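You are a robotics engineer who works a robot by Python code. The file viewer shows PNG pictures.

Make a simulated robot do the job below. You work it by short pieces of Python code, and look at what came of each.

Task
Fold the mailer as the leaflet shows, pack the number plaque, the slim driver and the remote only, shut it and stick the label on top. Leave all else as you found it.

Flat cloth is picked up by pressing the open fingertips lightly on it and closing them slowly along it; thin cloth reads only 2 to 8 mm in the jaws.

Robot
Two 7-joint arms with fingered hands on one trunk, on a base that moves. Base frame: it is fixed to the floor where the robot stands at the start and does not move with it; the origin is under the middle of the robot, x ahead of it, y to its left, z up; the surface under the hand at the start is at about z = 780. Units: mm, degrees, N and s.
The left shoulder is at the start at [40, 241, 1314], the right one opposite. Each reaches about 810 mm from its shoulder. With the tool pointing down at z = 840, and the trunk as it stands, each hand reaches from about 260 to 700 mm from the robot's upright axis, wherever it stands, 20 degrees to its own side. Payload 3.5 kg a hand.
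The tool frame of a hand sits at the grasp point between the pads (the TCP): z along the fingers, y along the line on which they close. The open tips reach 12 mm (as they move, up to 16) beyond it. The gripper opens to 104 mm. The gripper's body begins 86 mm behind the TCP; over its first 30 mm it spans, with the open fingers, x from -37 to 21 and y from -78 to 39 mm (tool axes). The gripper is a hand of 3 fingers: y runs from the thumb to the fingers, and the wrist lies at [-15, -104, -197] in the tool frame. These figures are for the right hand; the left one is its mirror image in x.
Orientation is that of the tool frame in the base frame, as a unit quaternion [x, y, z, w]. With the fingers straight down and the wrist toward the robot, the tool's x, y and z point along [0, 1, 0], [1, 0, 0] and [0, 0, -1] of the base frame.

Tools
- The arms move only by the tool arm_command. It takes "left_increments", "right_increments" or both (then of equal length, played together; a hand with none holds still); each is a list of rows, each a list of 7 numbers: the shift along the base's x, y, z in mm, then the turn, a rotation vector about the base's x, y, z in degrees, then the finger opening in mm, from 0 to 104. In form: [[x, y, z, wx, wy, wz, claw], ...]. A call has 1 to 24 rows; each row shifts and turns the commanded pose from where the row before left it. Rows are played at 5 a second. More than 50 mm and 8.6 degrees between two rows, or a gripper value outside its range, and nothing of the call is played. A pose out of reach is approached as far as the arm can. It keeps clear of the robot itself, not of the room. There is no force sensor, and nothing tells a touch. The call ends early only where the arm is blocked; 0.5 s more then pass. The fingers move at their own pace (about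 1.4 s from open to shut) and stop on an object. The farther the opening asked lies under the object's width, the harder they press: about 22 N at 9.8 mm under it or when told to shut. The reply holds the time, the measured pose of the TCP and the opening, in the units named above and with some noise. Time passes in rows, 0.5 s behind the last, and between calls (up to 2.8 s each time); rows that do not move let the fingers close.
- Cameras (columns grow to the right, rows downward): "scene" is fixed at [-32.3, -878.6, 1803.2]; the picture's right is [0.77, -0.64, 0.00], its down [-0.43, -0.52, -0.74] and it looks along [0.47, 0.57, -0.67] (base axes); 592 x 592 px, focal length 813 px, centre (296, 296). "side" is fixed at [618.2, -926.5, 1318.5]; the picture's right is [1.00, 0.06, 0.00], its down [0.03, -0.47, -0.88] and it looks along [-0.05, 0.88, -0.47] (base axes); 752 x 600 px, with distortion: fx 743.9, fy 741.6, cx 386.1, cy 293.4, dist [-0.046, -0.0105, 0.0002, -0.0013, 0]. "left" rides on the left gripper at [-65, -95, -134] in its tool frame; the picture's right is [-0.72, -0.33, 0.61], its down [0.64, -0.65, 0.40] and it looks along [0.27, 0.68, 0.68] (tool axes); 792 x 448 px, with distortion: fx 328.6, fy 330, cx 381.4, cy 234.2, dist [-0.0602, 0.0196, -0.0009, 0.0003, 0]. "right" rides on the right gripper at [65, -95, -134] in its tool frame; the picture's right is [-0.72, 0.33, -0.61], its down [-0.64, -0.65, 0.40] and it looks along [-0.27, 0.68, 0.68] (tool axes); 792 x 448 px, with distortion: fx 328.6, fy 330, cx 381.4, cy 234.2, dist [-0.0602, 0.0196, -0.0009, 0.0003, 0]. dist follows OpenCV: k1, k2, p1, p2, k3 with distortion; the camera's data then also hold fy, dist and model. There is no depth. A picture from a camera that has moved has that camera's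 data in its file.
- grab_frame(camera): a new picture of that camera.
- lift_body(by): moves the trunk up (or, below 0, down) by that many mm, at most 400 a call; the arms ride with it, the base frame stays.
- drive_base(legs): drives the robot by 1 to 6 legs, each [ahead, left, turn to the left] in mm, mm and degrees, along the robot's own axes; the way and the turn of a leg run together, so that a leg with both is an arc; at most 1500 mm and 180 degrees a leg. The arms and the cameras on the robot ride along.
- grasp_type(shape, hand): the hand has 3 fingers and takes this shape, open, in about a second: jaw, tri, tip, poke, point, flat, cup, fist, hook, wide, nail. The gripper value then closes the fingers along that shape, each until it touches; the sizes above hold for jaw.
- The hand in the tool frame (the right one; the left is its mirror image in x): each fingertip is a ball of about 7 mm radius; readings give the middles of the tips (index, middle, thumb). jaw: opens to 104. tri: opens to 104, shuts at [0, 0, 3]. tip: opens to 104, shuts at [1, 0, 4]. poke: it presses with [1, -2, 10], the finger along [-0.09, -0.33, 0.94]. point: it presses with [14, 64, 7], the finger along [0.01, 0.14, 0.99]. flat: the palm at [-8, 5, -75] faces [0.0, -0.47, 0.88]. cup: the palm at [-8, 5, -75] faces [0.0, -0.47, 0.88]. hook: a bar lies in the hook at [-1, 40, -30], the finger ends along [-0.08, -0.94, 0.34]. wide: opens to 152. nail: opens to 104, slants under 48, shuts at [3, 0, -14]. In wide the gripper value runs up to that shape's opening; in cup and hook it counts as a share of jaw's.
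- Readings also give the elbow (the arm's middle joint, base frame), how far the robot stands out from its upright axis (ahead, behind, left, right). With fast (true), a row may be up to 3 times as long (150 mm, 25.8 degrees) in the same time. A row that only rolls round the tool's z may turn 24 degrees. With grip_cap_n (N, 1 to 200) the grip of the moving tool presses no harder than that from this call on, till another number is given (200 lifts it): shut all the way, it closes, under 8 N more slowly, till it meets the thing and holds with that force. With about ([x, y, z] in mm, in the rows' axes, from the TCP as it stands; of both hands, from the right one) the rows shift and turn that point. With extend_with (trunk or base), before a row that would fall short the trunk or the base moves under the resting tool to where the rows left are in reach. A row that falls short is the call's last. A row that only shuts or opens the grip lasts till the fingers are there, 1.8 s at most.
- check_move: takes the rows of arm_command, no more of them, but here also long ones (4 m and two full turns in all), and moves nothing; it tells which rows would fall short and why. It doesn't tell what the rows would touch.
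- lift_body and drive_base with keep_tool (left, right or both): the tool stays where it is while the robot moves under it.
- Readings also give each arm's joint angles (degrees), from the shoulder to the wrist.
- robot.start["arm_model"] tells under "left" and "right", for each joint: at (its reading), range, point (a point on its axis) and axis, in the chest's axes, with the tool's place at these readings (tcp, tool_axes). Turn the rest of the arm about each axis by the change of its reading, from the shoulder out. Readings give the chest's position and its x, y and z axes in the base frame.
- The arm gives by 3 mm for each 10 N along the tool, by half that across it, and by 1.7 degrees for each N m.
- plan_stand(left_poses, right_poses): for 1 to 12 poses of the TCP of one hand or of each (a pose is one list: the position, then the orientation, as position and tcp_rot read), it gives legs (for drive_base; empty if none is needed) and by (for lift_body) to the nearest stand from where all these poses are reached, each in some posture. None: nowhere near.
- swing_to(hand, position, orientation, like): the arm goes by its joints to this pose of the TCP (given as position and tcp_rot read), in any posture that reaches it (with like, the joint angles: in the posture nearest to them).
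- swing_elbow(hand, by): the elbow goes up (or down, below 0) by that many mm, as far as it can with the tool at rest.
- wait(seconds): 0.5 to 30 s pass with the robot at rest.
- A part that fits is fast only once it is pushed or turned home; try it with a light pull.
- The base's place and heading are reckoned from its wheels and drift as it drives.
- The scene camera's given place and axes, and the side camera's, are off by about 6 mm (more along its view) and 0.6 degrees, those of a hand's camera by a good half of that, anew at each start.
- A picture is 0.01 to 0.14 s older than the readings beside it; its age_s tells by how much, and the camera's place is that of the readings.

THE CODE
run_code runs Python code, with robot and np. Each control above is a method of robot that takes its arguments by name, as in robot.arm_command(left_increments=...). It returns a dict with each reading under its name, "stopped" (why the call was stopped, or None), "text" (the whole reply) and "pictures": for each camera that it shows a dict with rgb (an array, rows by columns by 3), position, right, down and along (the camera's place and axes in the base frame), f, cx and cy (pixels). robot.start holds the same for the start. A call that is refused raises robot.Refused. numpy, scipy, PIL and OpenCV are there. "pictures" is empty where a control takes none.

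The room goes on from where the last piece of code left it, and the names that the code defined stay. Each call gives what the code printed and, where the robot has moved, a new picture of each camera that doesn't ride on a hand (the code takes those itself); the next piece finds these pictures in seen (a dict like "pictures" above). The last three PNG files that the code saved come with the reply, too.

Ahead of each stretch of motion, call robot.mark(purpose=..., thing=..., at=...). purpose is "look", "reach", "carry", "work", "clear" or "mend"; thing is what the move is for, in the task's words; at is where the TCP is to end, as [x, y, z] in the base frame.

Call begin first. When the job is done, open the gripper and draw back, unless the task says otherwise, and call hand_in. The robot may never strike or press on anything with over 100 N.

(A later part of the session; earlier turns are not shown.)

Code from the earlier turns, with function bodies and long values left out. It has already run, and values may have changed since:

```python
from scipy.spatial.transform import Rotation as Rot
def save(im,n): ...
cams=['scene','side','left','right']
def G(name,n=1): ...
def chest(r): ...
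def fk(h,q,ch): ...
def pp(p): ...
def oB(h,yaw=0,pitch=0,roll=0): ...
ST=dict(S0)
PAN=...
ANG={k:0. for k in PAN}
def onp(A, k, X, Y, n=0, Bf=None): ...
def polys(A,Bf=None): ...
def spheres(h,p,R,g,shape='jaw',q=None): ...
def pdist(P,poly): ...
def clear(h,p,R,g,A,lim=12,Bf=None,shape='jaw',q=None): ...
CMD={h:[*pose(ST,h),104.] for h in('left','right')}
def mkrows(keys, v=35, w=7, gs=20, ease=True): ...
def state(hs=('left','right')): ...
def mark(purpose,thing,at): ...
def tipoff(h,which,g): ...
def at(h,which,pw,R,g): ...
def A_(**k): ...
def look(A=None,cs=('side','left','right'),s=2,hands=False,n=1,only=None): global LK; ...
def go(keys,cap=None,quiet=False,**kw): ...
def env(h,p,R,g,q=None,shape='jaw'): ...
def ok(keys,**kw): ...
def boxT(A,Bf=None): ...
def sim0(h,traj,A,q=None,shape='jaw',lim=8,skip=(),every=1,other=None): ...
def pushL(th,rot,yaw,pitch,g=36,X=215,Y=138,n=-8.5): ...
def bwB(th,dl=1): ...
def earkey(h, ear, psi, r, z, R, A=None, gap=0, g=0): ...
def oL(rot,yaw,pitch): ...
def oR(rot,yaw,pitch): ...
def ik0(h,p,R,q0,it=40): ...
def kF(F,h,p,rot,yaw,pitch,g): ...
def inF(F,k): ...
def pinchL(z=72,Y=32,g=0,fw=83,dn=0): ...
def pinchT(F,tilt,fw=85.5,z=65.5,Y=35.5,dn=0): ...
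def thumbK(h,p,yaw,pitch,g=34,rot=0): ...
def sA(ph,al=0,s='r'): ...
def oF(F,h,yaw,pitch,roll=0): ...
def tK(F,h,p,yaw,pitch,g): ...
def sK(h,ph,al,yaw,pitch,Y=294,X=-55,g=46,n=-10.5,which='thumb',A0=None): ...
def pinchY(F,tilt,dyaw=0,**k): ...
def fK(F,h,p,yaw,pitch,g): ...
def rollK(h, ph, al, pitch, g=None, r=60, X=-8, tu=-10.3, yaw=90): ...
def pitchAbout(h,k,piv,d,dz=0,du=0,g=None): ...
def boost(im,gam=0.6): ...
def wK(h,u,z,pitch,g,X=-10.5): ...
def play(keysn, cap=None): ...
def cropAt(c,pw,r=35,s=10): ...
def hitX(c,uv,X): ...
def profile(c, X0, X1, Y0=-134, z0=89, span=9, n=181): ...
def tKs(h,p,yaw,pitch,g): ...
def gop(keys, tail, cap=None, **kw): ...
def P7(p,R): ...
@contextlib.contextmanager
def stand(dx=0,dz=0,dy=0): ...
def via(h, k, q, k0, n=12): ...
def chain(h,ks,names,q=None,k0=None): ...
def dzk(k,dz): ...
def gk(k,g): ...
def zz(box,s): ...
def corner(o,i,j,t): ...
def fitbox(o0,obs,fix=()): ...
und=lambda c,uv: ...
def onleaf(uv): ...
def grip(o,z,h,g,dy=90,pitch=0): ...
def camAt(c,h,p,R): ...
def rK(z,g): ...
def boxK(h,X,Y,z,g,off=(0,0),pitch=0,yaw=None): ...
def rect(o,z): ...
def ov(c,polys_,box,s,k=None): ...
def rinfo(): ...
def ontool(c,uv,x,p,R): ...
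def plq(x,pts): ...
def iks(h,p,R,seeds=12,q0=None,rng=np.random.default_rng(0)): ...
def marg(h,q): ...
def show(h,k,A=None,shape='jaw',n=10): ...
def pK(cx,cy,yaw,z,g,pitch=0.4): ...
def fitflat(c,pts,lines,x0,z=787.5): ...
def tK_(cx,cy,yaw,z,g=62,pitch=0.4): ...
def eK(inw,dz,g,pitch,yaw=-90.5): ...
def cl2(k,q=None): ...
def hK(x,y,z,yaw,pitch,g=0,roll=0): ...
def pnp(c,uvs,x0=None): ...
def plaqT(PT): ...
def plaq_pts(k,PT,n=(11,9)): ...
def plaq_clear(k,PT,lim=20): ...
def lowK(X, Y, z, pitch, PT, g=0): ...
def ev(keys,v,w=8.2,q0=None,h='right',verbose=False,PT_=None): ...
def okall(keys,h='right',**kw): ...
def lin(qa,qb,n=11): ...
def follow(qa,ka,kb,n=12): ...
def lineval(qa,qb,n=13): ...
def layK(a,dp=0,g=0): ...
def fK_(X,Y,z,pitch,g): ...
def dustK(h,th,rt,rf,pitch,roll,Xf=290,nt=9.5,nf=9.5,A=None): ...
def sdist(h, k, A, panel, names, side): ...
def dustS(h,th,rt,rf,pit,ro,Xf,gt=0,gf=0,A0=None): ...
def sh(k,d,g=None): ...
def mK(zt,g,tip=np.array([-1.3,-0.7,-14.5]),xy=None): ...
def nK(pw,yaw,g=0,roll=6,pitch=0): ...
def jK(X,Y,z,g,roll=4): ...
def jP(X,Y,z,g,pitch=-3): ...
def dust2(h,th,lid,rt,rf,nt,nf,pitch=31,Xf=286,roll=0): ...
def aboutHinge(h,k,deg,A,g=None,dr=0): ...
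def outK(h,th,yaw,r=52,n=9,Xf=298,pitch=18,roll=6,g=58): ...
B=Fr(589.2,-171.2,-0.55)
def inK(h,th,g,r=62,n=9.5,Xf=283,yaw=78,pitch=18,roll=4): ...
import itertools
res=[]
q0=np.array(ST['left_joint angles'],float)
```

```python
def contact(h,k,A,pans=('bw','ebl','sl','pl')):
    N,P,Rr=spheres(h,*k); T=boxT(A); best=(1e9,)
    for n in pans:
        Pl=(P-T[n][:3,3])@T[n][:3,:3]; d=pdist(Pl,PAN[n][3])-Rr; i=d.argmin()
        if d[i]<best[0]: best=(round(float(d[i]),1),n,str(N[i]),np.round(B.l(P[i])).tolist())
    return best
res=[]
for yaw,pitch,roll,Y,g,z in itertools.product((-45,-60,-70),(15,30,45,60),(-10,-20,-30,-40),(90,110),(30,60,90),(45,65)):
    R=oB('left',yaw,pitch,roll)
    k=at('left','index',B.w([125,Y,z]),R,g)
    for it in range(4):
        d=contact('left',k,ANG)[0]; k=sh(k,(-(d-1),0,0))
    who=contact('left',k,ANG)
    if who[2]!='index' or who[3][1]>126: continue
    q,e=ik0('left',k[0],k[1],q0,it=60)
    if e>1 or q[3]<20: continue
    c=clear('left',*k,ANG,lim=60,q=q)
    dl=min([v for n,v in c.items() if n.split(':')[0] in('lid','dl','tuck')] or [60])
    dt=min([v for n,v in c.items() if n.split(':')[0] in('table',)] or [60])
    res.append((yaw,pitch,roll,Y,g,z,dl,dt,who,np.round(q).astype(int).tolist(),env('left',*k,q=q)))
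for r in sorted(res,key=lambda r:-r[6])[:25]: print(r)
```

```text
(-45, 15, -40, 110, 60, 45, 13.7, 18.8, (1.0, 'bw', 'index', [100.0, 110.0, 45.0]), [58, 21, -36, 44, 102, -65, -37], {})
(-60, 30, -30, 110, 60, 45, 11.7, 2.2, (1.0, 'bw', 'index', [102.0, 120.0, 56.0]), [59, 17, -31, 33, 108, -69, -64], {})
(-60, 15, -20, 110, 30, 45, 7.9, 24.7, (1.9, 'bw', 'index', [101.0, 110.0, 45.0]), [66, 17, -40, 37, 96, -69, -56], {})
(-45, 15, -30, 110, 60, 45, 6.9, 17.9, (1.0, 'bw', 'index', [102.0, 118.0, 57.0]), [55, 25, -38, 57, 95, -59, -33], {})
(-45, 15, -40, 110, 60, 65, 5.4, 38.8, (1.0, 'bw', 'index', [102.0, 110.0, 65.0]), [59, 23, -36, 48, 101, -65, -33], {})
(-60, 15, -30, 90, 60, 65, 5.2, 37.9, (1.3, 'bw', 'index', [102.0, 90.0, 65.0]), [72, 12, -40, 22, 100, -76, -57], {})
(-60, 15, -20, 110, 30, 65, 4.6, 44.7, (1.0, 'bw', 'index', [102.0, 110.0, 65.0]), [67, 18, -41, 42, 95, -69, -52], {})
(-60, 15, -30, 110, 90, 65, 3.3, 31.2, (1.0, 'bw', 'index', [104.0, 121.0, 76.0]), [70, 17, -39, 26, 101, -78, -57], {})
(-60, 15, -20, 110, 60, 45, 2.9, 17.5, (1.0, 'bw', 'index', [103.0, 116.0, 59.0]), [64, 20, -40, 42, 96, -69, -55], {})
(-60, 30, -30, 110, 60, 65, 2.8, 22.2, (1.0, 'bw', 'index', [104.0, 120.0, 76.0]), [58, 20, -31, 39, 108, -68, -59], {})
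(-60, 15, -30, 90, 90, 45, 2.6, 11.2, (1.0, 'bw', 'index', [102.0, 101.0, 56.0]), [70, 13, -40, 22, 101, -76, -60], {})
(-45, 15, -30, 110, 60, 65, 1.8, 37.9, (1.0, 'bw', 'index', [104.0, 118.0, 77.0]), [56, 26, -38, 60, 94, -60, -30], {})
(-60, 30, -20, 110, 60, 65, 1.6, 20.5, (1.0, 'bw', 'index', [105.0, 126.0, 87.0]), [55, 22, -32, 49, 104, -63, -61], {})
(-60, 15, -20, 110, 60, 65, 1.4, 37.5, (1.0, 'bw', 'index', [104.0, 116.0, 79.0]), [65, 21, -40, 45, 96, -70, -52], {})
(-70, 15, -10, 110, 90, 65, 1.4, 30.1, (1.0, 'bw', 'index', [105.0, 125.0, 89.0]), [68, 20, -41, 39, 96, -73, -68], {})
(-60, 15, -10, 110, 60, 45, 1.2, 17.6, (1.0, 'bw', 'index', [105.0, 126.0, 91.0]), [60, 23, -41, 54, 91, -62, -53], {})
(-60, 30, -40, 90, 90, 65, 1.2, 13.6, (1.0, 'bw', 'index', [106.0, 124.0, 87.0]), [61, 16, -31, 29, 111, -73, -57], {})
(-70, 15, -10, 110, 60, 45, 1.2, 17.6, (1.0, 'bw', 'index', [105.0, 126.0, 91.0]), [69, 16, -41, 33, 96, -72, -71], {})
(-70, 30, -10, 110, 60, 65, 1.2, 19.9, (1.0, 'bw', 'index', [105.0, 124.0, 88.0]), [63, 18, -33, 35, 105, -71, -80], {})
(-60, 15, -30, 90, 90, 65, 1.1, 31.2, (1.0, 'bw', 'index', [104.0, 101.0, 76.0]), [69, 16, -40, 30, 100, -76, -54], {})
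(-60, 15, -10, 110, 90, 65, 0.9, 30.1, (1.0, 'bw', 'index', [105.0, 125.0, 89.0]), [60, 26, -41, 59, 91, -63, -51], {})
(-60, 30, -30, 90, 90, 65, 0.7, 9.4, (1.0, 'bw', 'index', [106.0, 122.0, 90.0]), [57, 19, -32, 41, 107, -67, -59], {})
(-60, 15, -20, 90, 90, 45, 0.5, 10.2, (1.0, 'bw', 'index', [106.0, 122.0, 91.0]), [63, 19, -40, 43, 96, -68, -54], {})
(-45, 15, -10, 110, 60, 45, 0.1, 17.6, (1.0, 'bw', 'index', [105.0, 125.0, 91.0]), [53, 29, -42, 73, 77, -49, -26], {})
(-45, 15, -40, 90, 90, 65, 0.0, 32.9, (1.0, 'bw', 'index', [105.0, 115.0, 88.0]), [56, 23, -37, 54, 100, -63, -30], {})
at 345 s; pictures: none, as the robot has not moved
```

```python
def AL(lam,tau,**k): return A_(lid=lam+90-ANG['bw'],tuck=tau,**k)
def pinK(lam,tau,lead,g=0,r=57,Y=0,sw=0,back=0):
    R=oB('right',0,lam+tau+lead)@Rot.from_euler('y',sw,degrees=True).as_matrix()
    P=onp(AL(lam,tau),'tuck',344.5+r+back,Y,0)
    return (P-R@np.array([0,0,3.5]),R,g)
qr=np.array(ST['right_joint angles'],float)
for Y,sw in ((0,0),(-30,0),(0,20),(0,-20)):
    print('Y',Y,'sw',sw); q=qr.copy()
    for lam,tau,lead in ((-7,3,15),(-7,20,25),(-10,40,20),(-12,60,10),(-15,80,0),(-17,95,-5),(-18,106,-7)):
        k=pinK(lam,tau,lead,Y=Y,sw=sw); q,e=ik0('right',k[0],k[1],q,it=100)
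        print('  ',lam,tau,np.round(B.l(k[0])).astype(int).tolist(),np.round(q).astype(int).tolist(),round(e),'elb',np.round(fk('right',q,chest(ST))[2][3]).astype(int).tolist(),'wr',np.round(fk('right',q,chest(ST))[2][5]).astype(int).tolist(),env('right',*k,q=q),{a:b for a,b in clear('right',*k,AL(lam,tau),lim=20,q=q).items() if not a.startswith('tuck')})
```

```text
Y 0 sw 0
   -7 3 [118, 0, 318] [106, 9, -77, 76, 48, -85, 65] 0 elb [441, -425, 1198] wr [567, -186, 1272] {} {}
   -7 20 [100, 0, 316] [102, 16, -87, 102, 18, -88, 87] 0 elb [439, -461, 1173] wr [485, -185, 1187] {} {}
   -10 40 [93, 0, 308] [99, 16, -94, 107, 2, -91, 94] 0 elb [439, -463, 1156] wr [463, -185, 1135] {} {}
   -12 60 [84, 0, 295] [97, 16, -100, 108, -10, -95, 99] 0 elb [438, -461, 1140] wr [451, -185, 1091] {} {}
   -15 80 [83, 0, 279] [94, 15, -105, 106, -21, -97, 103] 0 elb [438, -455, 1122] wr [449, -185, 1048] {} {}
   -17 95 [85, 0, 265] [91, 13, -111, 101, -31, -99, 108] 0 elb [436, -445, 1105] wr [455, -185, 1002] {} {}
   -18 106 [86, 0, 253] [88, 10, -115, 94, -40, -102, 113] 0 elb [434, -433, 1087] wr [464, -185, 961] {} {}
Y -30 sw 0
   -7 3 [118, -30, 318] [105, 14, -76, 80, 49, -85, 64] 0 elb [438, -453, 1195] wr [567, -216, 1272] {} {}
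   -7 20 [100, -30, 316] [101, 22, -86, 106, 18, -87, 85] 0 elb [432, -490, 1168] wr [485, -215, 1187] {} {}
   -10 40 [93, -30, 308] [98, 22, -93, 111, 0, -90, 92] 0 elb [431, -493, 1149] wr [463, -215, 1135] {} {}
   -12 60 [84, -30, 295] [95, 22, -98, 112, -13, -93, 97] 0 elb [431, -491, 1131] wr [450, -215, 1091] {} {}
   -15 80 [83, -30, 279] [92, 21, -103, 110, -24, -95, 102] 0 elb [430, -487, 1113] wr [449, -215, 1048] {} {}
   -17 95 [85, -30, 265] [89, 19, -108, 105, -35, -97, 106] 0 elb [428, -478, 1095] wr [454, -215, 1002] {} {}
   -18 106 [86, -30, 253] [86, 17, -112, 98, -45, -99, 111] 0 elb [427, -467, 1079] wr [464, -215, 961] {} {}
Y 0 sw 20
   -7 3 [118, -1, 318] [100, 20, -73, 85, 53, -70, 72] 0 elb [434, -484, 1172] wr [570, -254, 1255] {} {}
   -7 20 [100, -1, 316] [93, 27, -79, 108, 15, -68, 91] 0 elb [421, -520, 1131] wr [495, -253, 1174] {} {}
   -10 40 [93, -1, 308] [87, 29, -83, 112, -6, -68, 96] 0 elb [414, -525, 1103] wr [476, -253, 1124] {} {}
   -12 60 [84, -1, 295] [82, 29, -86, 113, -21, -68, 101] 0 elb [407, -527, 1079] wr [465, -253, 1082] {} {}
   -15 80 [84, -1, 279] [78, 29, -88, 111, -36, -68, 106] 0 elb [401, -525, 1058] wr [464, -253, 1040] {} {}
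   -17 95 [85, -1, 265] [74, 27, -91, 105, -51, -68, 112] 0 elb [395, -519, 1039] wr [471, -253, 997] {} {}
   -18 106 [86, -1, 253] [72, 26, -93, 98, -64, -69, 120] 0 elb [392, -510, 1025] wr [481, -253, 958] {} {}
Y 0 sw -20
   -7 3 [118, 1, 318] [109, -4, -82, 61, 43, -95, 55] 0 elb [435, -356, 1211] wr [569, -117, 1265] {} {}
   -7 20 [100, 1, 316] [106, 3, -94, 89, 21, -102, 80] 0 elb [442, -391, 1193] wr [490, -116, 1182] {} {}
   -10 40 [93, 1, 308] [104, 2, -101, 93, 9, -106, 89] 0 elb [443, -390, 1180] wr [469, -116, 1131] {} {}
   -12 60 [84, 1, 295] [102, 1, -106, 95, 1, -111, 95] 0 elb [443, -384, 1166] wr [457, -116, 1088] {} {}
   -15 80 [84, 1, 279] [100, -1, -112, 92, -6, -113, 100] 0 elb [442, -375, 1149] wr [456, -116, 1045] {} {}
   -17 95 [85, 1, 265] [95, -2, -116, 87, -16, -115, 103] 1 elb [439, -367, 1122] wr [462, -116, 1000] {} {}
   -18 106 [86, 1, 253] [87, -3, -115, 79, -29, -115, 103] 0 elb [431, -363, 1085] wr [472, -116, 960] {} {}
at 345 s; pictures: none, as the robot has not moved
```

```python
r=robot.check_move(right_increments=[[0,0,0,0,0,0,26]])
print(r['text'])
r=robot.grab_frame(camera='right'); print(r['text'])
print(ST['right_fingertips'],ST['left_fingertips'])
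print(pp(B.l(CMD['right'][0]+np.array([tipoff('right',w,26) for w in('index','middle','thumb')])@CMD['right'][1].T)))
```

```text
every row is in reach
right fingertips at the last pose, as now bent (base frame): [[636.0, -264.0, 995.0], [653.0, -268.0, 996.0], [634.0, -305.0, 984.0]]
taken
[[5.7, 14.7, 2.8], [-11.0, 19.2, 3.5], [1.3, -11.6, 1.3]] [[-6.2, 13.9, 2.3], [10.7, 17.4, 1.5], [-1.0, -11.5, 0.3]]
[[47.5, -92.9, 215.7], [64.1, -96.4, 216.7], [46.0, -132.6, 204.4]]
at 345 s; pictures: scene, side
```

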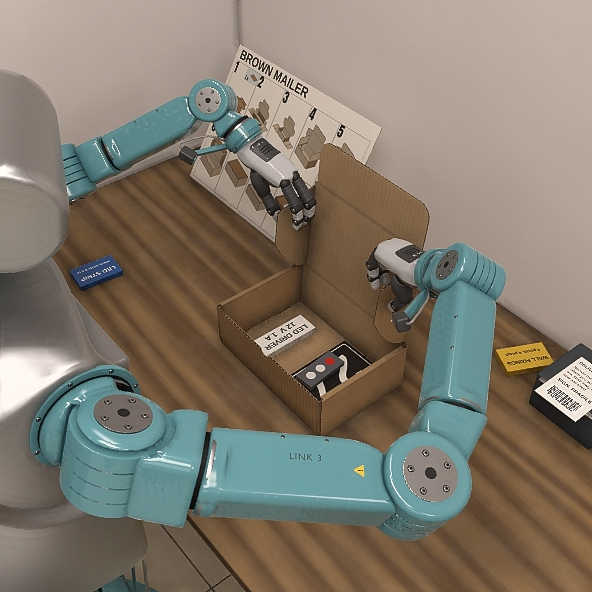

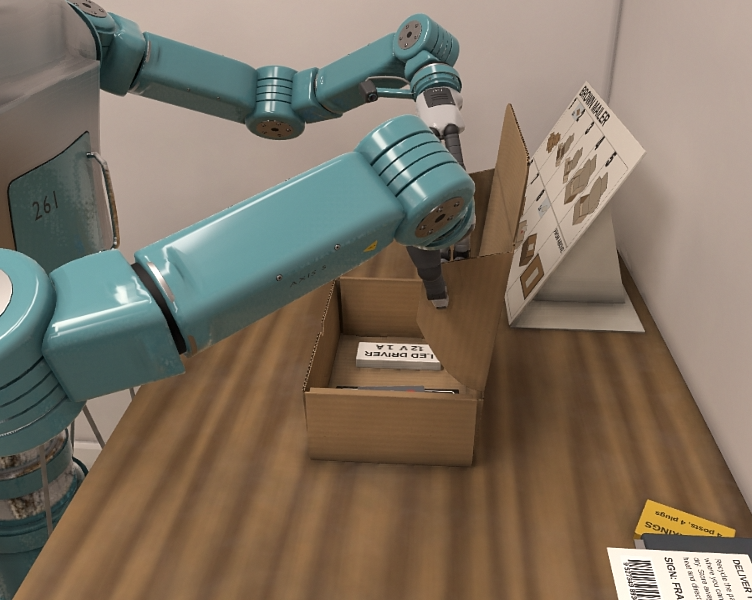

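```python
kR1=at('right','index',onp(A_(dr=86.5),'dr',283,-184,8.8),oB('right',88,18,-4),26)
print(pp(B.l(kR1[0])), clear('right',*kR1,A_(dr=86.5),lim=10))
kL0=tuple(CMD['left'])
print(clear('left',*kL0,ANG,lim=25))
kL1=sh(kL0,(0,8,20)); kL2=sh(kL0,(0,10,48))
for k in(kL1,kL2): print(clear('left',*k,ANG,lim=25))
kR2=sh(kR1,(0,10,18)); kR3=sh(kR1,(-3,14,55))
for k in(kR2,kR3): print(clear('right',*k,A_(dr=86.5),lim=25))
for yaw,pitch,roll,Y,g,z in ((-52,15,-35,108,50,45),(-52,18,-33,108,40,48),(-50,15,-38,105,40,48),(-55,15,-30,108,35,45)):
    k=at('left','index',B.w([125,Y,z]),oB('left',yaw,pitch,roll),g)
    for it in range(4): k=sh(k,(-(contact('left',k,ANG)[0]-1),0,0))
    q,e=ik0('left',k[0],k[1],q0,it=60)
    print(contact('left',k,ANG),np.round(q).astype(int).tolist(),round(e),env('left',*k,q=q),clear('left',*k,ANG,lim=20,q=q))
```

```text
[50.9, -137.4, 202.3] {'dr:index': -1.1, 'dr:middle': -1.5}
{'dl:thumb': -0.3, 'dl:index': 20.4, 'dl:middle': 18.2}
{'dl:thumb': 7.7, 'dl:index': 13.3, 'dl:middle': 10.2}
{'dl:thumb': 15.4, 'dl:index': 24.6, 'dl:middle': 20.6}
{'dr:thumb': 10.9, 'dr:index': 9.4, 'dr:middle': 8.6}
{'dr:thumb': 10.2, 'dr:index': 24.0, 'dr:middle': 21.0}
(1.0, 'bw', 'index', [100.0, 108.0, 45.0]) [65, 16, -38, 31, 101, -71, -49] 0 {} {'bw:index': 1.0, 'bw:middle': 12.6, 'lid:index': 11.8, 'ebl:thumb': 14.5, 'ebl:index': 9.1, 'ebl:middle': 16.9, 'sl:thumb': 11.0, 'sl:index': 14.6, 'il:thumb': 18.0, 'il:index': 15.2, 'dl:index': 12.5}
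(3.1, 'sl', 'thumb', [81.0, 147.0, 31.0]) [69, 13, -36, 21, 102, -70, -56] 0 {'leaf': (37, 'palm')} {'bw:thumb': 8.4, 'bw:index': 16.9, 'ebl:thumb': 6.6, 'sl:thumb': 3.1, 'il:thumb': 10.1}
(0.6, 'sl', 'thumb', [92.0, 143.0, 34.0]) [74, 9, -36, 11, 102, -70, -56] 13 {'leaf': (19, 'palm')} {'bw:thumb': 3.5, 'ebl:thumb': 3.5, 'sl:thumb': 0.6, 'il:thumb': 9.6}
(3.3, 'sl', 'thumb', [84.0, 147.0, 32.0]) [75, 9, -38, 11, 100, -72, -62] 3 {'leaf': (36, 'palm')} {'bw:thumb': 7.4, 'bw:index': 13.5, 'ebl:thumb': 6.8, 'sl:thumb': 3.3, 'il:thumb': 10.4}
at 345 s; pictures: none, as the robot has not moved
```

```python
kR1=at('right','index',onp(A_(dr=86.5),'dr',283,-184,9.6),oB('right',88,18,-4),26)
kRm=(CMD['right'][0]*.4+kR1[0]*.6,oB('right',85,18,-4),26)
kL1=sh(kL0,(0,6,16)); kL2=sh(kL0,(0,11,50))
mark('work','mailer dust flap',kR1[0])
if ok({'right':[kRm,kR1],'left':[kL1,kL2]},v=14,w=4):
    go({'right':[kRm,kR1],'left':[kL1,kL2]},v=14,w=4)
ANG['dr']=86.5
look(ANG,('scene','right','left'),only=('dl','dr','lid','tuck','ir','il','fw'))
```

```text
t 346.4 6 rows
left: box [48.8, 122.8, 263.4] err [-0.2, 0.0, -0.2] rot [-0.2, -0.1, 0.0] g 26.5 q [74, 31, -38, 82, 95, -78, -42] tips [[47.0, 102.0, 265.4], [63.4, 105.6, 266.0], [45.5, 141.1, 253.5]]
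right: box [51.4, -136.2, 201.9] err [0.6, 0.4, -0.4] rot [0.3, -0.1, -0.2] g 23.7 q [79, 39, -59, 74, 116, -71, -64] tips [[46.1, -115.9, 203.5], [62.3, -116.9, 205.4], [51.5, -155.5, 192.0]]
at 346 s; pictures: scene, side, a.png, b.png, c.png
```

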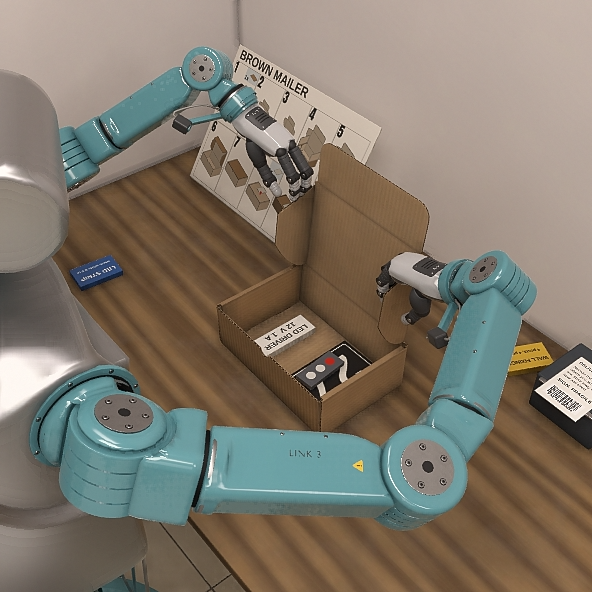

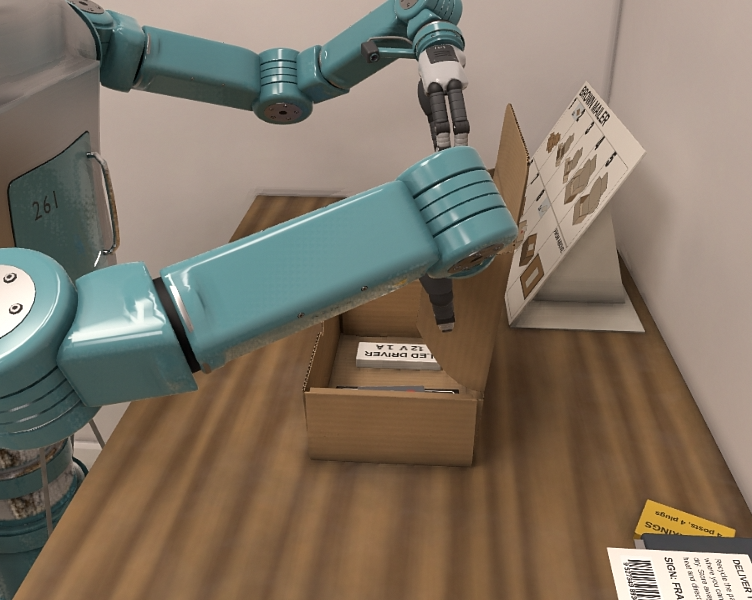

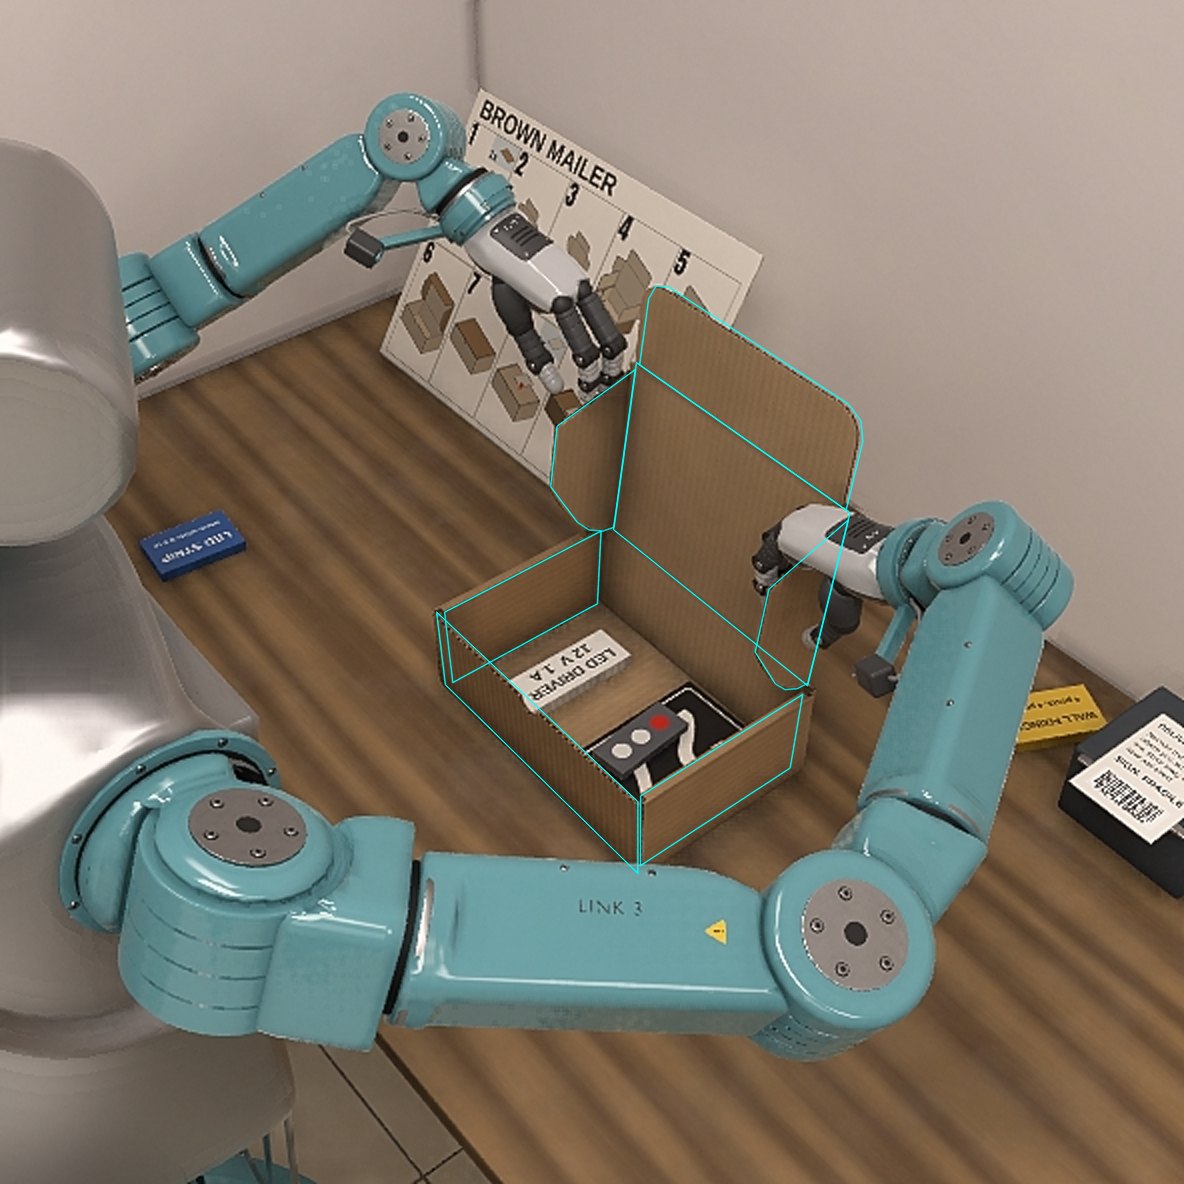

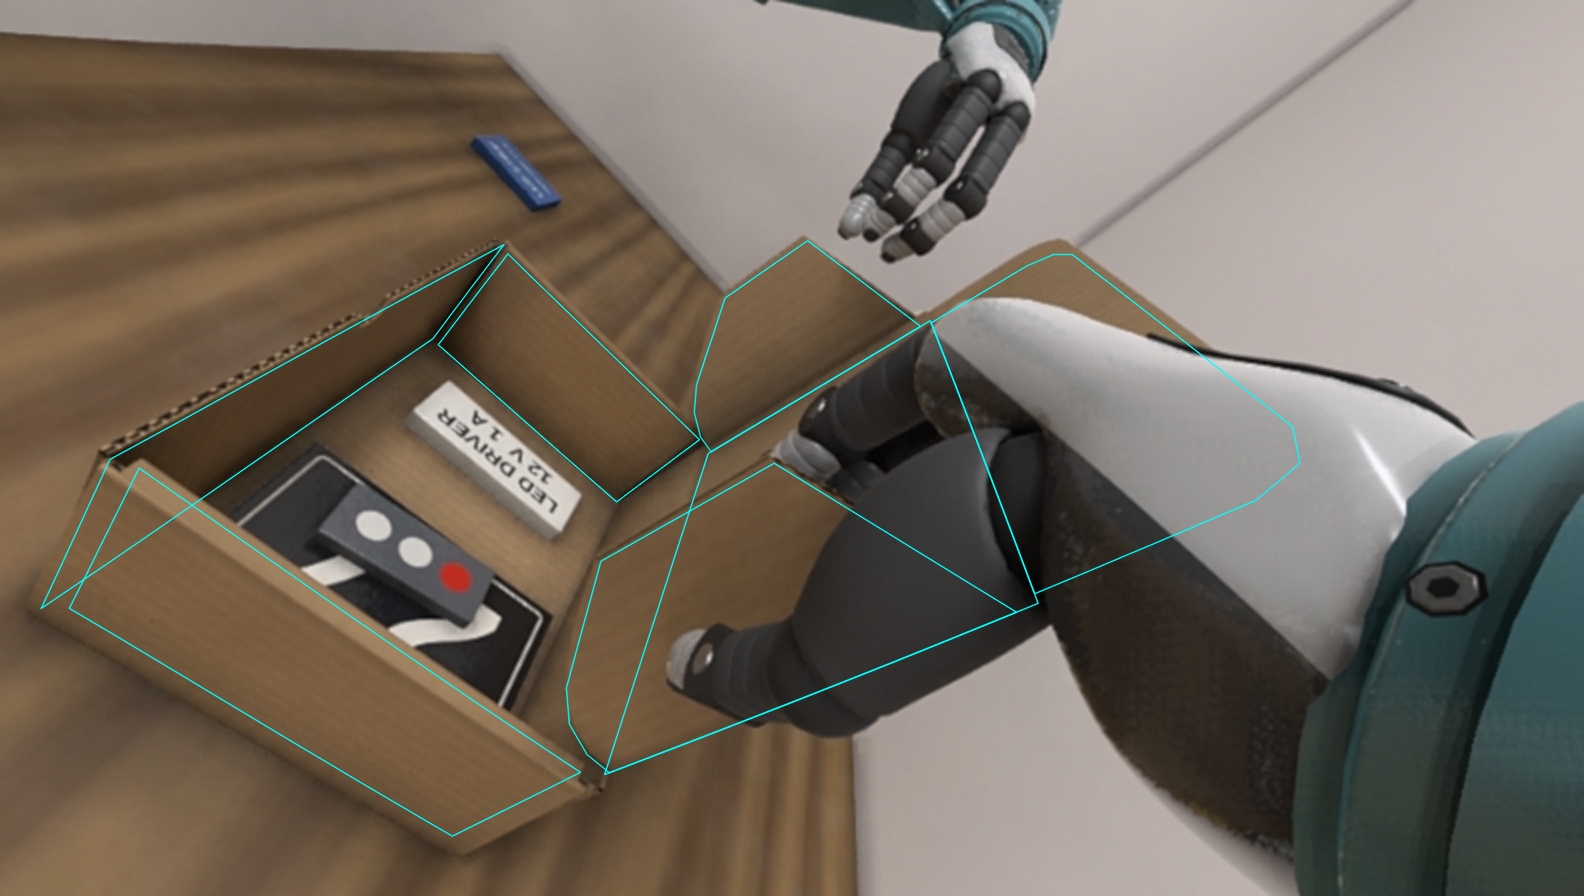

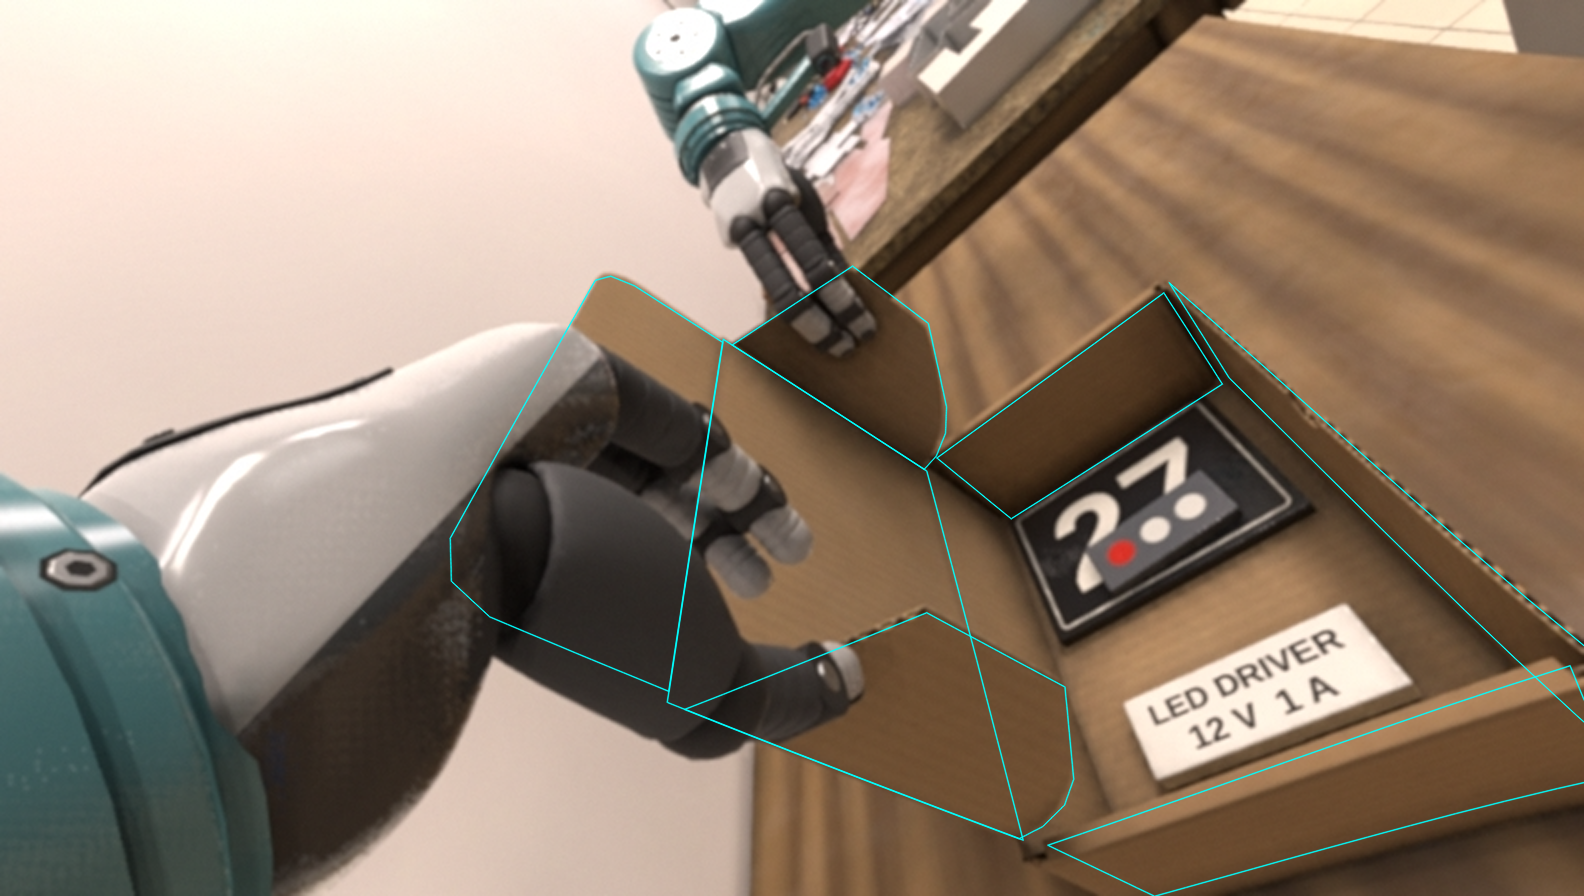

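```python
LK={c:G(c,4) for c in cams}
PP=lambda A,ks:[polys(A)[k] for k in ks]
a=ov(LK['scene'],[],(360,270,430,360),10,.8); b=ov(LK['scene'],PP(ANG,['dr','ir']),(360,270,430,360),10,.8)
save(np.hstack([a,b]),'a.png')
a=ov(LK['side'],[],(470,90,550,260),6,.8); b=ov(LK['side'],PP(ANG,['tuck','lid']),(470,90,550,260),6,.8)
save(np.hstack([a,b]),'b.png')
```

```text
at 346 s; pictures: a.png, b.png
```

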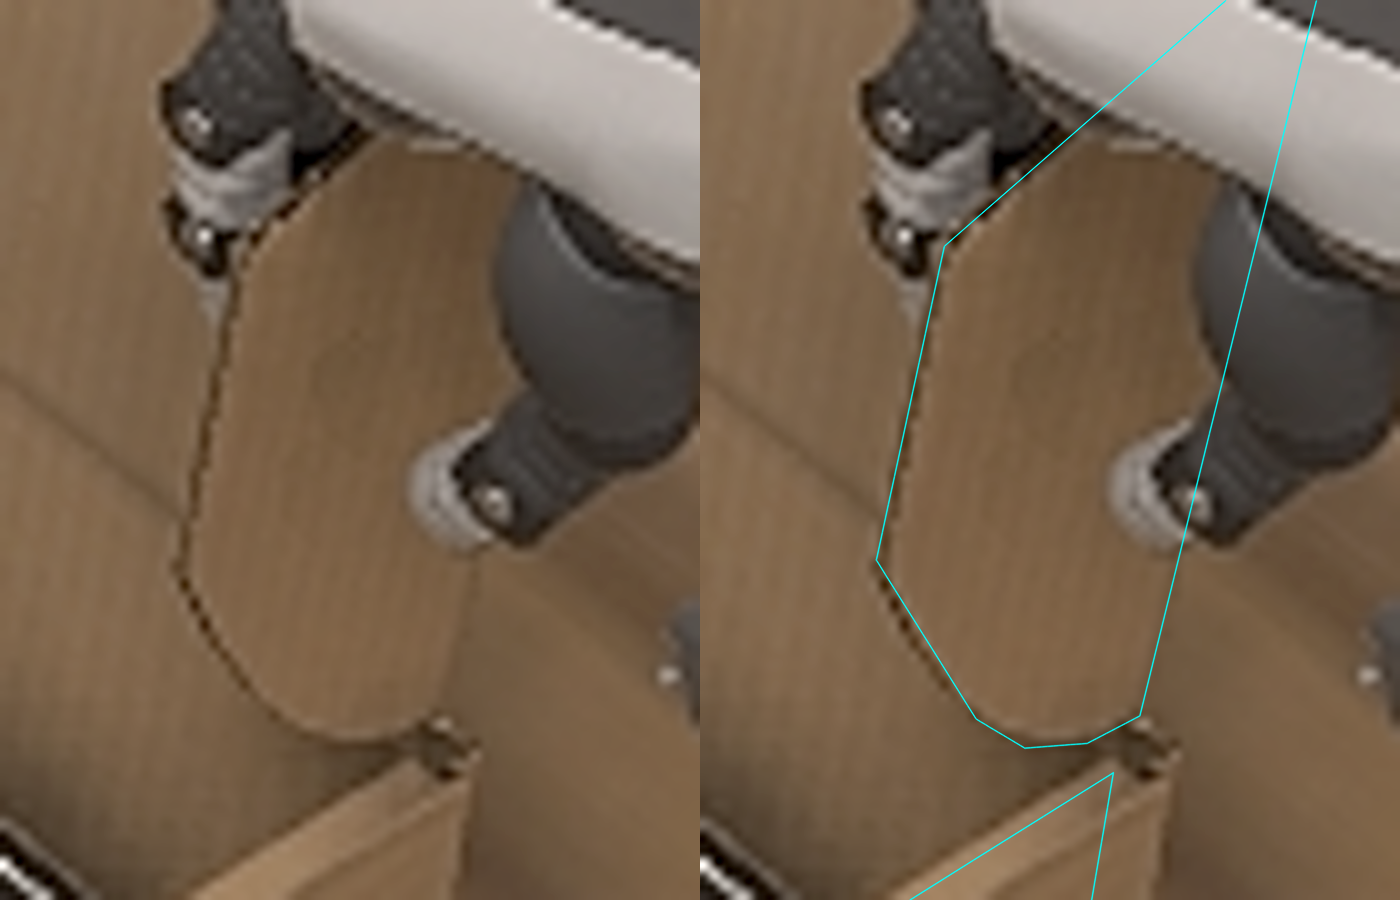

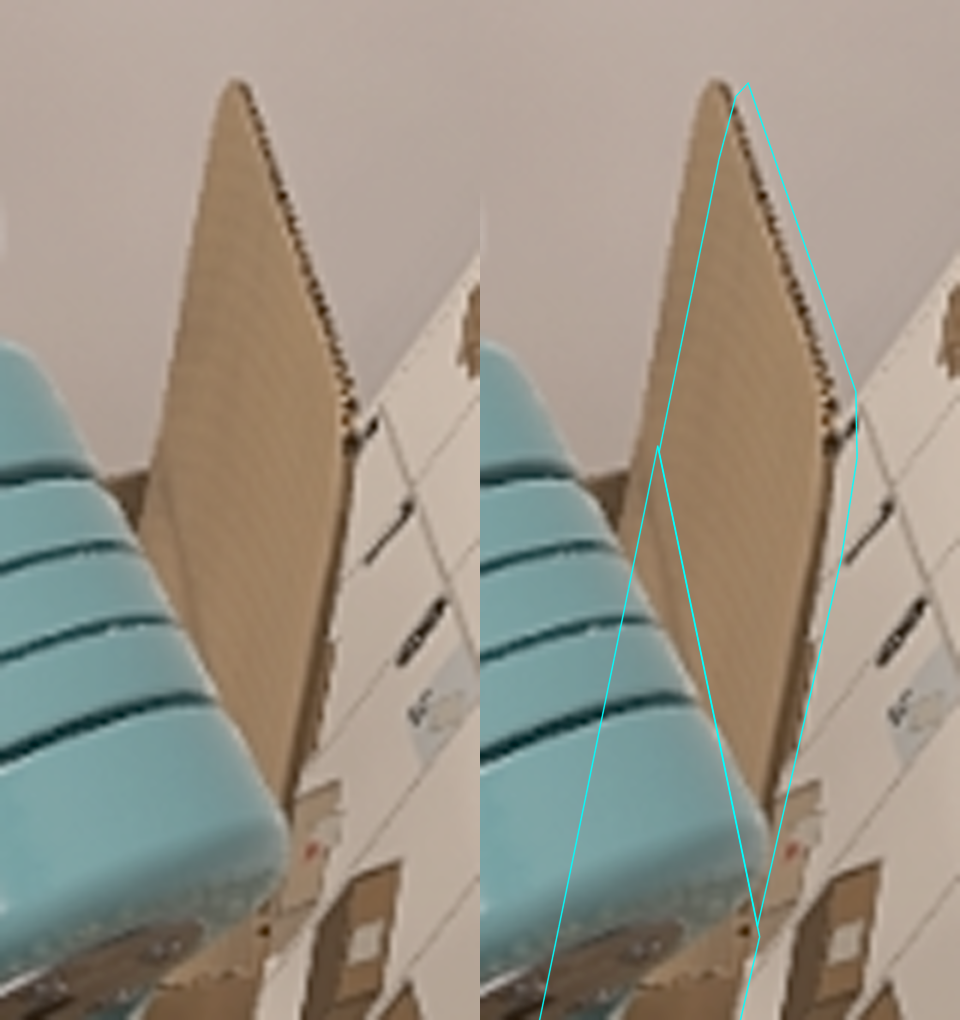

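```python
ANG['lid']=-1; ANG['tuck']=1
kR2=sh(kR1,(0,9,20)); kR3=sh(kR1,(-3,16,62))
kR4=(B.w([70,-60,335]),oB('right',45,12,-4),36)
kR5=pinK(-6,1,15,g=44,back=48,sw=12,Y=0); kR6=pinK(-6,1,15,g=44,sw=12,Y=0)
kB=at('left','index',B.w([100,108,45]),oB('left',-52,15,-35),50)
kLs=sh(kB,(8,0,0))
kL3=(B.w([58,160,266]),oB('left',-75,18,-2),30); kL4=(B.w([78,195,215]),oB('left',-66,17,-16),40)
kL5=sh(kB,(18,50,60)); kL6=sh(kB,(14,16,10))
keys={'right':[kR2,kR3,kR4,kR5,kR6],'left':[kL3,kL4,kL5,kL6,kLs]}
rows,traj=mkrows(keys,v=[22,30,40,35,16],w=8)
print(len(rows['right']))
sim0('right',traj['right'],ANG,lim=14,other=traj['left']); print()
sim0('left',traj['left'],ANG,lim=14)
okall(keys['right'],'right',v=[22,30,40,35,16],w=8); okall(keys['left'],'left',v=[22,30,40,35,16],w=8)
```

```text
24
1 [51, -134, 206] [80, 39, -59, 74, 116, -71, -63] 0 elb [383, -575, 1091] {} {'dr:index': 2.3, 'dr:middle': 1.9} 
2 [51, -130, 215] [81, 38, -59, 74, 116, -71, -62] 0 elb [385, -573, 1095] {} {'dr:thumb': 13.4, 'dr:index': 6.7, 'dr:middle': 6.0} 
3 [51, -127, 227] [82, 38, -59, 74, 116, -72, -61] 0 elb [388, -572, 1100] {} {'dr:thumb': 10.1, 'dr:index': 10.9, 'dr:middle': 9.3} 
4 [49, -124, 242] [84, 38, -59, 75, 116, -73, -59] 0 elb [389, -571, 1107] {} {'dr:thumb': 7.7, 'dr:middle': 12.4} 
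5 [48, -122, 259] [86, 38, -59, 75, 116, -73, -57] 0 elb [392, -570, 1114] {} {'dr:thumb': 10.1} 
6 [48, -118, 271] [87, 37, -59, 75, 116, -74, -55] 0 elb [394, -569, 1121] {} {} 
7 [49, -112, 284] [89, 38, -60, 78, 113, -71, -49] 0 elb [394, -570, 1128] {} {} 
8 [52, -103, 295] [91, 38, -61, 82, 109, -67, -40] 0 elb [393, -572, 1137] {} {} 
9 [55, -94, 306] [94, 39, -64, 86, 103, -64, -28] 0 elb [394, -573, 1149] {} {} 
10 [59, -84, 316] [98, 38, -67, 89, 95, -61, -14] 0 elb [396, -570, 1163] {} {} 
11 [64, -73, 325] [101, 37, -70, 92, 87, -61, 0] 0 elb [400, -563, 1177] {} {} 
12 [68, -64, 332] [104, 35, -72, 93, 81, -62, 12] 0 elb [404, -554, 1188] {} {} 
13 [73, -55, 338] [105, 32, -74, 92, 76, -64, 21] 0 elb [409, -543, 1196] {} {'tuck:middle': 11.0} 
14 [80, -45, 344] [107, 30, -75, 91, 72, -66, 30] 0 elb [414, -530, 1203] {} {'tuck:index': 13.5, 'tuck:middle': 4.8} 
15 [89, -34, 350] [108, 26, -76, 89, 68, -68, 40] 0 elb [420, -515, 1210] {} {'tuck:index': 7.9, 'tuck:middle': 4.8} 
16 [98, -24, 356] [109, 23, -76, 86, 65, -71, 49] 0 elb [425, -497, 1215] {} {'tuck:index': 11.4, 'tuck:middle': 11.7} 
17 [107, -14, 360] [110, 20, -77, 82, 63, -73, 57] 0 elb [429, -480, 1220] {} {} 
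18 [115, -7, 364] [111, 17, -77, 79, 61, -75, 62] 0 elb [431, -465, 1224] {} {} 
19 [119, -2, 366] [111, 15, -77, 76, 60, -76, 66] 0 elb [433, -455, 1226] {} {} 
20 [120, -1, 366] [111, 14, -77, 76, 60, -76, 66] 0 elb [433, -453, 1226] {} {} 
21 [120, -1, 359] [110, 15, -77, 77, 60, -76, 67] 0 elb [433, -455, 1223] {} {} 
22 [120, -1, 346] [109, 15, -78, 78, 58, -75, 68] 0 elb [434, -458, 1216] {} {} 
23 [118, -1, 329] [107, 16, -79, 80, 57, -75, 70] 0 elb [435, -462, 1207] {} {} 
24 [116, -1, 318] [106, 17, -80, 82, 56, -74, 71] 0 elb [435, -464, 1201] {} {} 

1 [51, 134, 265] [75, 32, -38, 80, 96, -79, -43] 0 elb [388, 219, 1070] {} {} 
2 [55, 150, 266] [76, 32, -37, 77, 97, -81, -43] 0 elb [388, 222, 1074] {} {} 
3 [60, 166, 264] [77, 32, -37, 72, 98, -83, -43] 0 elb [389, 223, 1078] {} {} 
4 [68, 182, 247] [76, 32, -37, 66, 99, -84, -43] 0 elb [389, 222, 1077] {} {} 
5 [76, 194, 223] [76, 31, -37, 60, 100, -84, -43] 0 elb [390, 218, 1073] {} {} 
6 [81, 195, 205] [75, 30, -37, 56, 100, -83, -42] 0 elb [391, 213, 1068] {} {} 
7 [85, 194, 186] [74, 29, -38, 52, 100, -82, -42] 0 elb [393, 206, 1064] {} {} 
8 [90, 193, 167] [73, 27, -38, 47, 100, -81, -42] 0 elb [395, 198, 1059] {} {} 
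9 [93, 192, 148] [73, 25, -37, 42, 101, -80, -43] 0 elb [398, 189, 1056] {} {} 
10 [96, 190, 131] [73, 23, -37, 36, 101, -80, -44] 0 elb [401, 180, 1055] {} {} 
11 [99, 188, 115] [74, 21, -37, 30, 101, -79, -46] 0 elb [406, 169, 1055] {} {} 
12 [100, 185, 102] [75, 19, -37, 24, 102, -79, -49] 0 elb [410, 159, 1058] {} {} 
13 [100, 183, 92] [76, 17, -37, 19, 102, -79, -52] 0 elb [414, 149, 1062] {} {} 
14 [100, 179, 83] [77, 15, -37, 12, 102, -79, -57] 0 elb [420, 136, 1070] {} {} 
15 [99, 175, 75] [77, 14, -37, 11, 102, -78, -57] 1 elb [420, 133, 1067] {} {} 
16 [99, 170, 68] [76, 14, -37, 11, 102, -77, -58] 2 elb [419, 130, 1063] {} {} 
17 [98, 164, 61] [75, 13, -37, 11, 102, -77, -58] 2 elb [419, 128, 1060] {'leaf': (40, 'middle')} {} 
18 [98, 159, 55] [75, 13, -37, 11, 102, -76, -58] 2 elb [418, 125, 1057] {'leaf': (39, 'middle')} {} 
19 [97, 154, 51] [74, 12, -37, 11, 102, -75, -59] 2 elb [418, 122, 1054] {'leaf': (39, 'middle')} {} 
20 [96, 149, 47] [74, 12, -37, 11, 102, -75, -59] 2 elb [417, 120, 1052] {'leaf': (40, 'palm')} {'bw:index': 13.8} 
21 [95, 145, 43] [74, 11, -37, 11, 102, -74, -59] 2 elb [417, 118, 1051] {'leaf': (39, 'palm')} {'bw:index': 12.8} 
22 [93, 141, 41] [73, 11, -37, 11, 102, -74, -59] 1 elb [416, 116, 1049] {'leaf': (39, 'palm')} {'bw:index': 11.5} 
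23 [91, 137, 38] [72, 11, -37, 13, 102, -73, -58] 0 elb [414, 117, 1044] {'leaf': (40, 'palm')} {'bw:index': 9.9, 'sl:thumb': 13.4} 
24 [90, 134, 38] [70, 12, -37, 18, 102, -72, -56] 0 elb [409, 123, 1035] {} {'bw:index': 8.8, 'sl:thumb': 11.0} 
every row is in reach
right fingertips at the last pose, as now bent (base frame): [[726.0, -166.0, 1099.0], [726.0, -183.0, 1096.0], [686.0, -172.0, 1092.0]]
every row is in reach
left fingertips at the last pose, as now bent (base frame): [[688.0, -57.0, 822.0], [699.0, -48.0, 812.0], [663.0, -26.0, 811.0]]
at 346 s; pictures: scene, side
```

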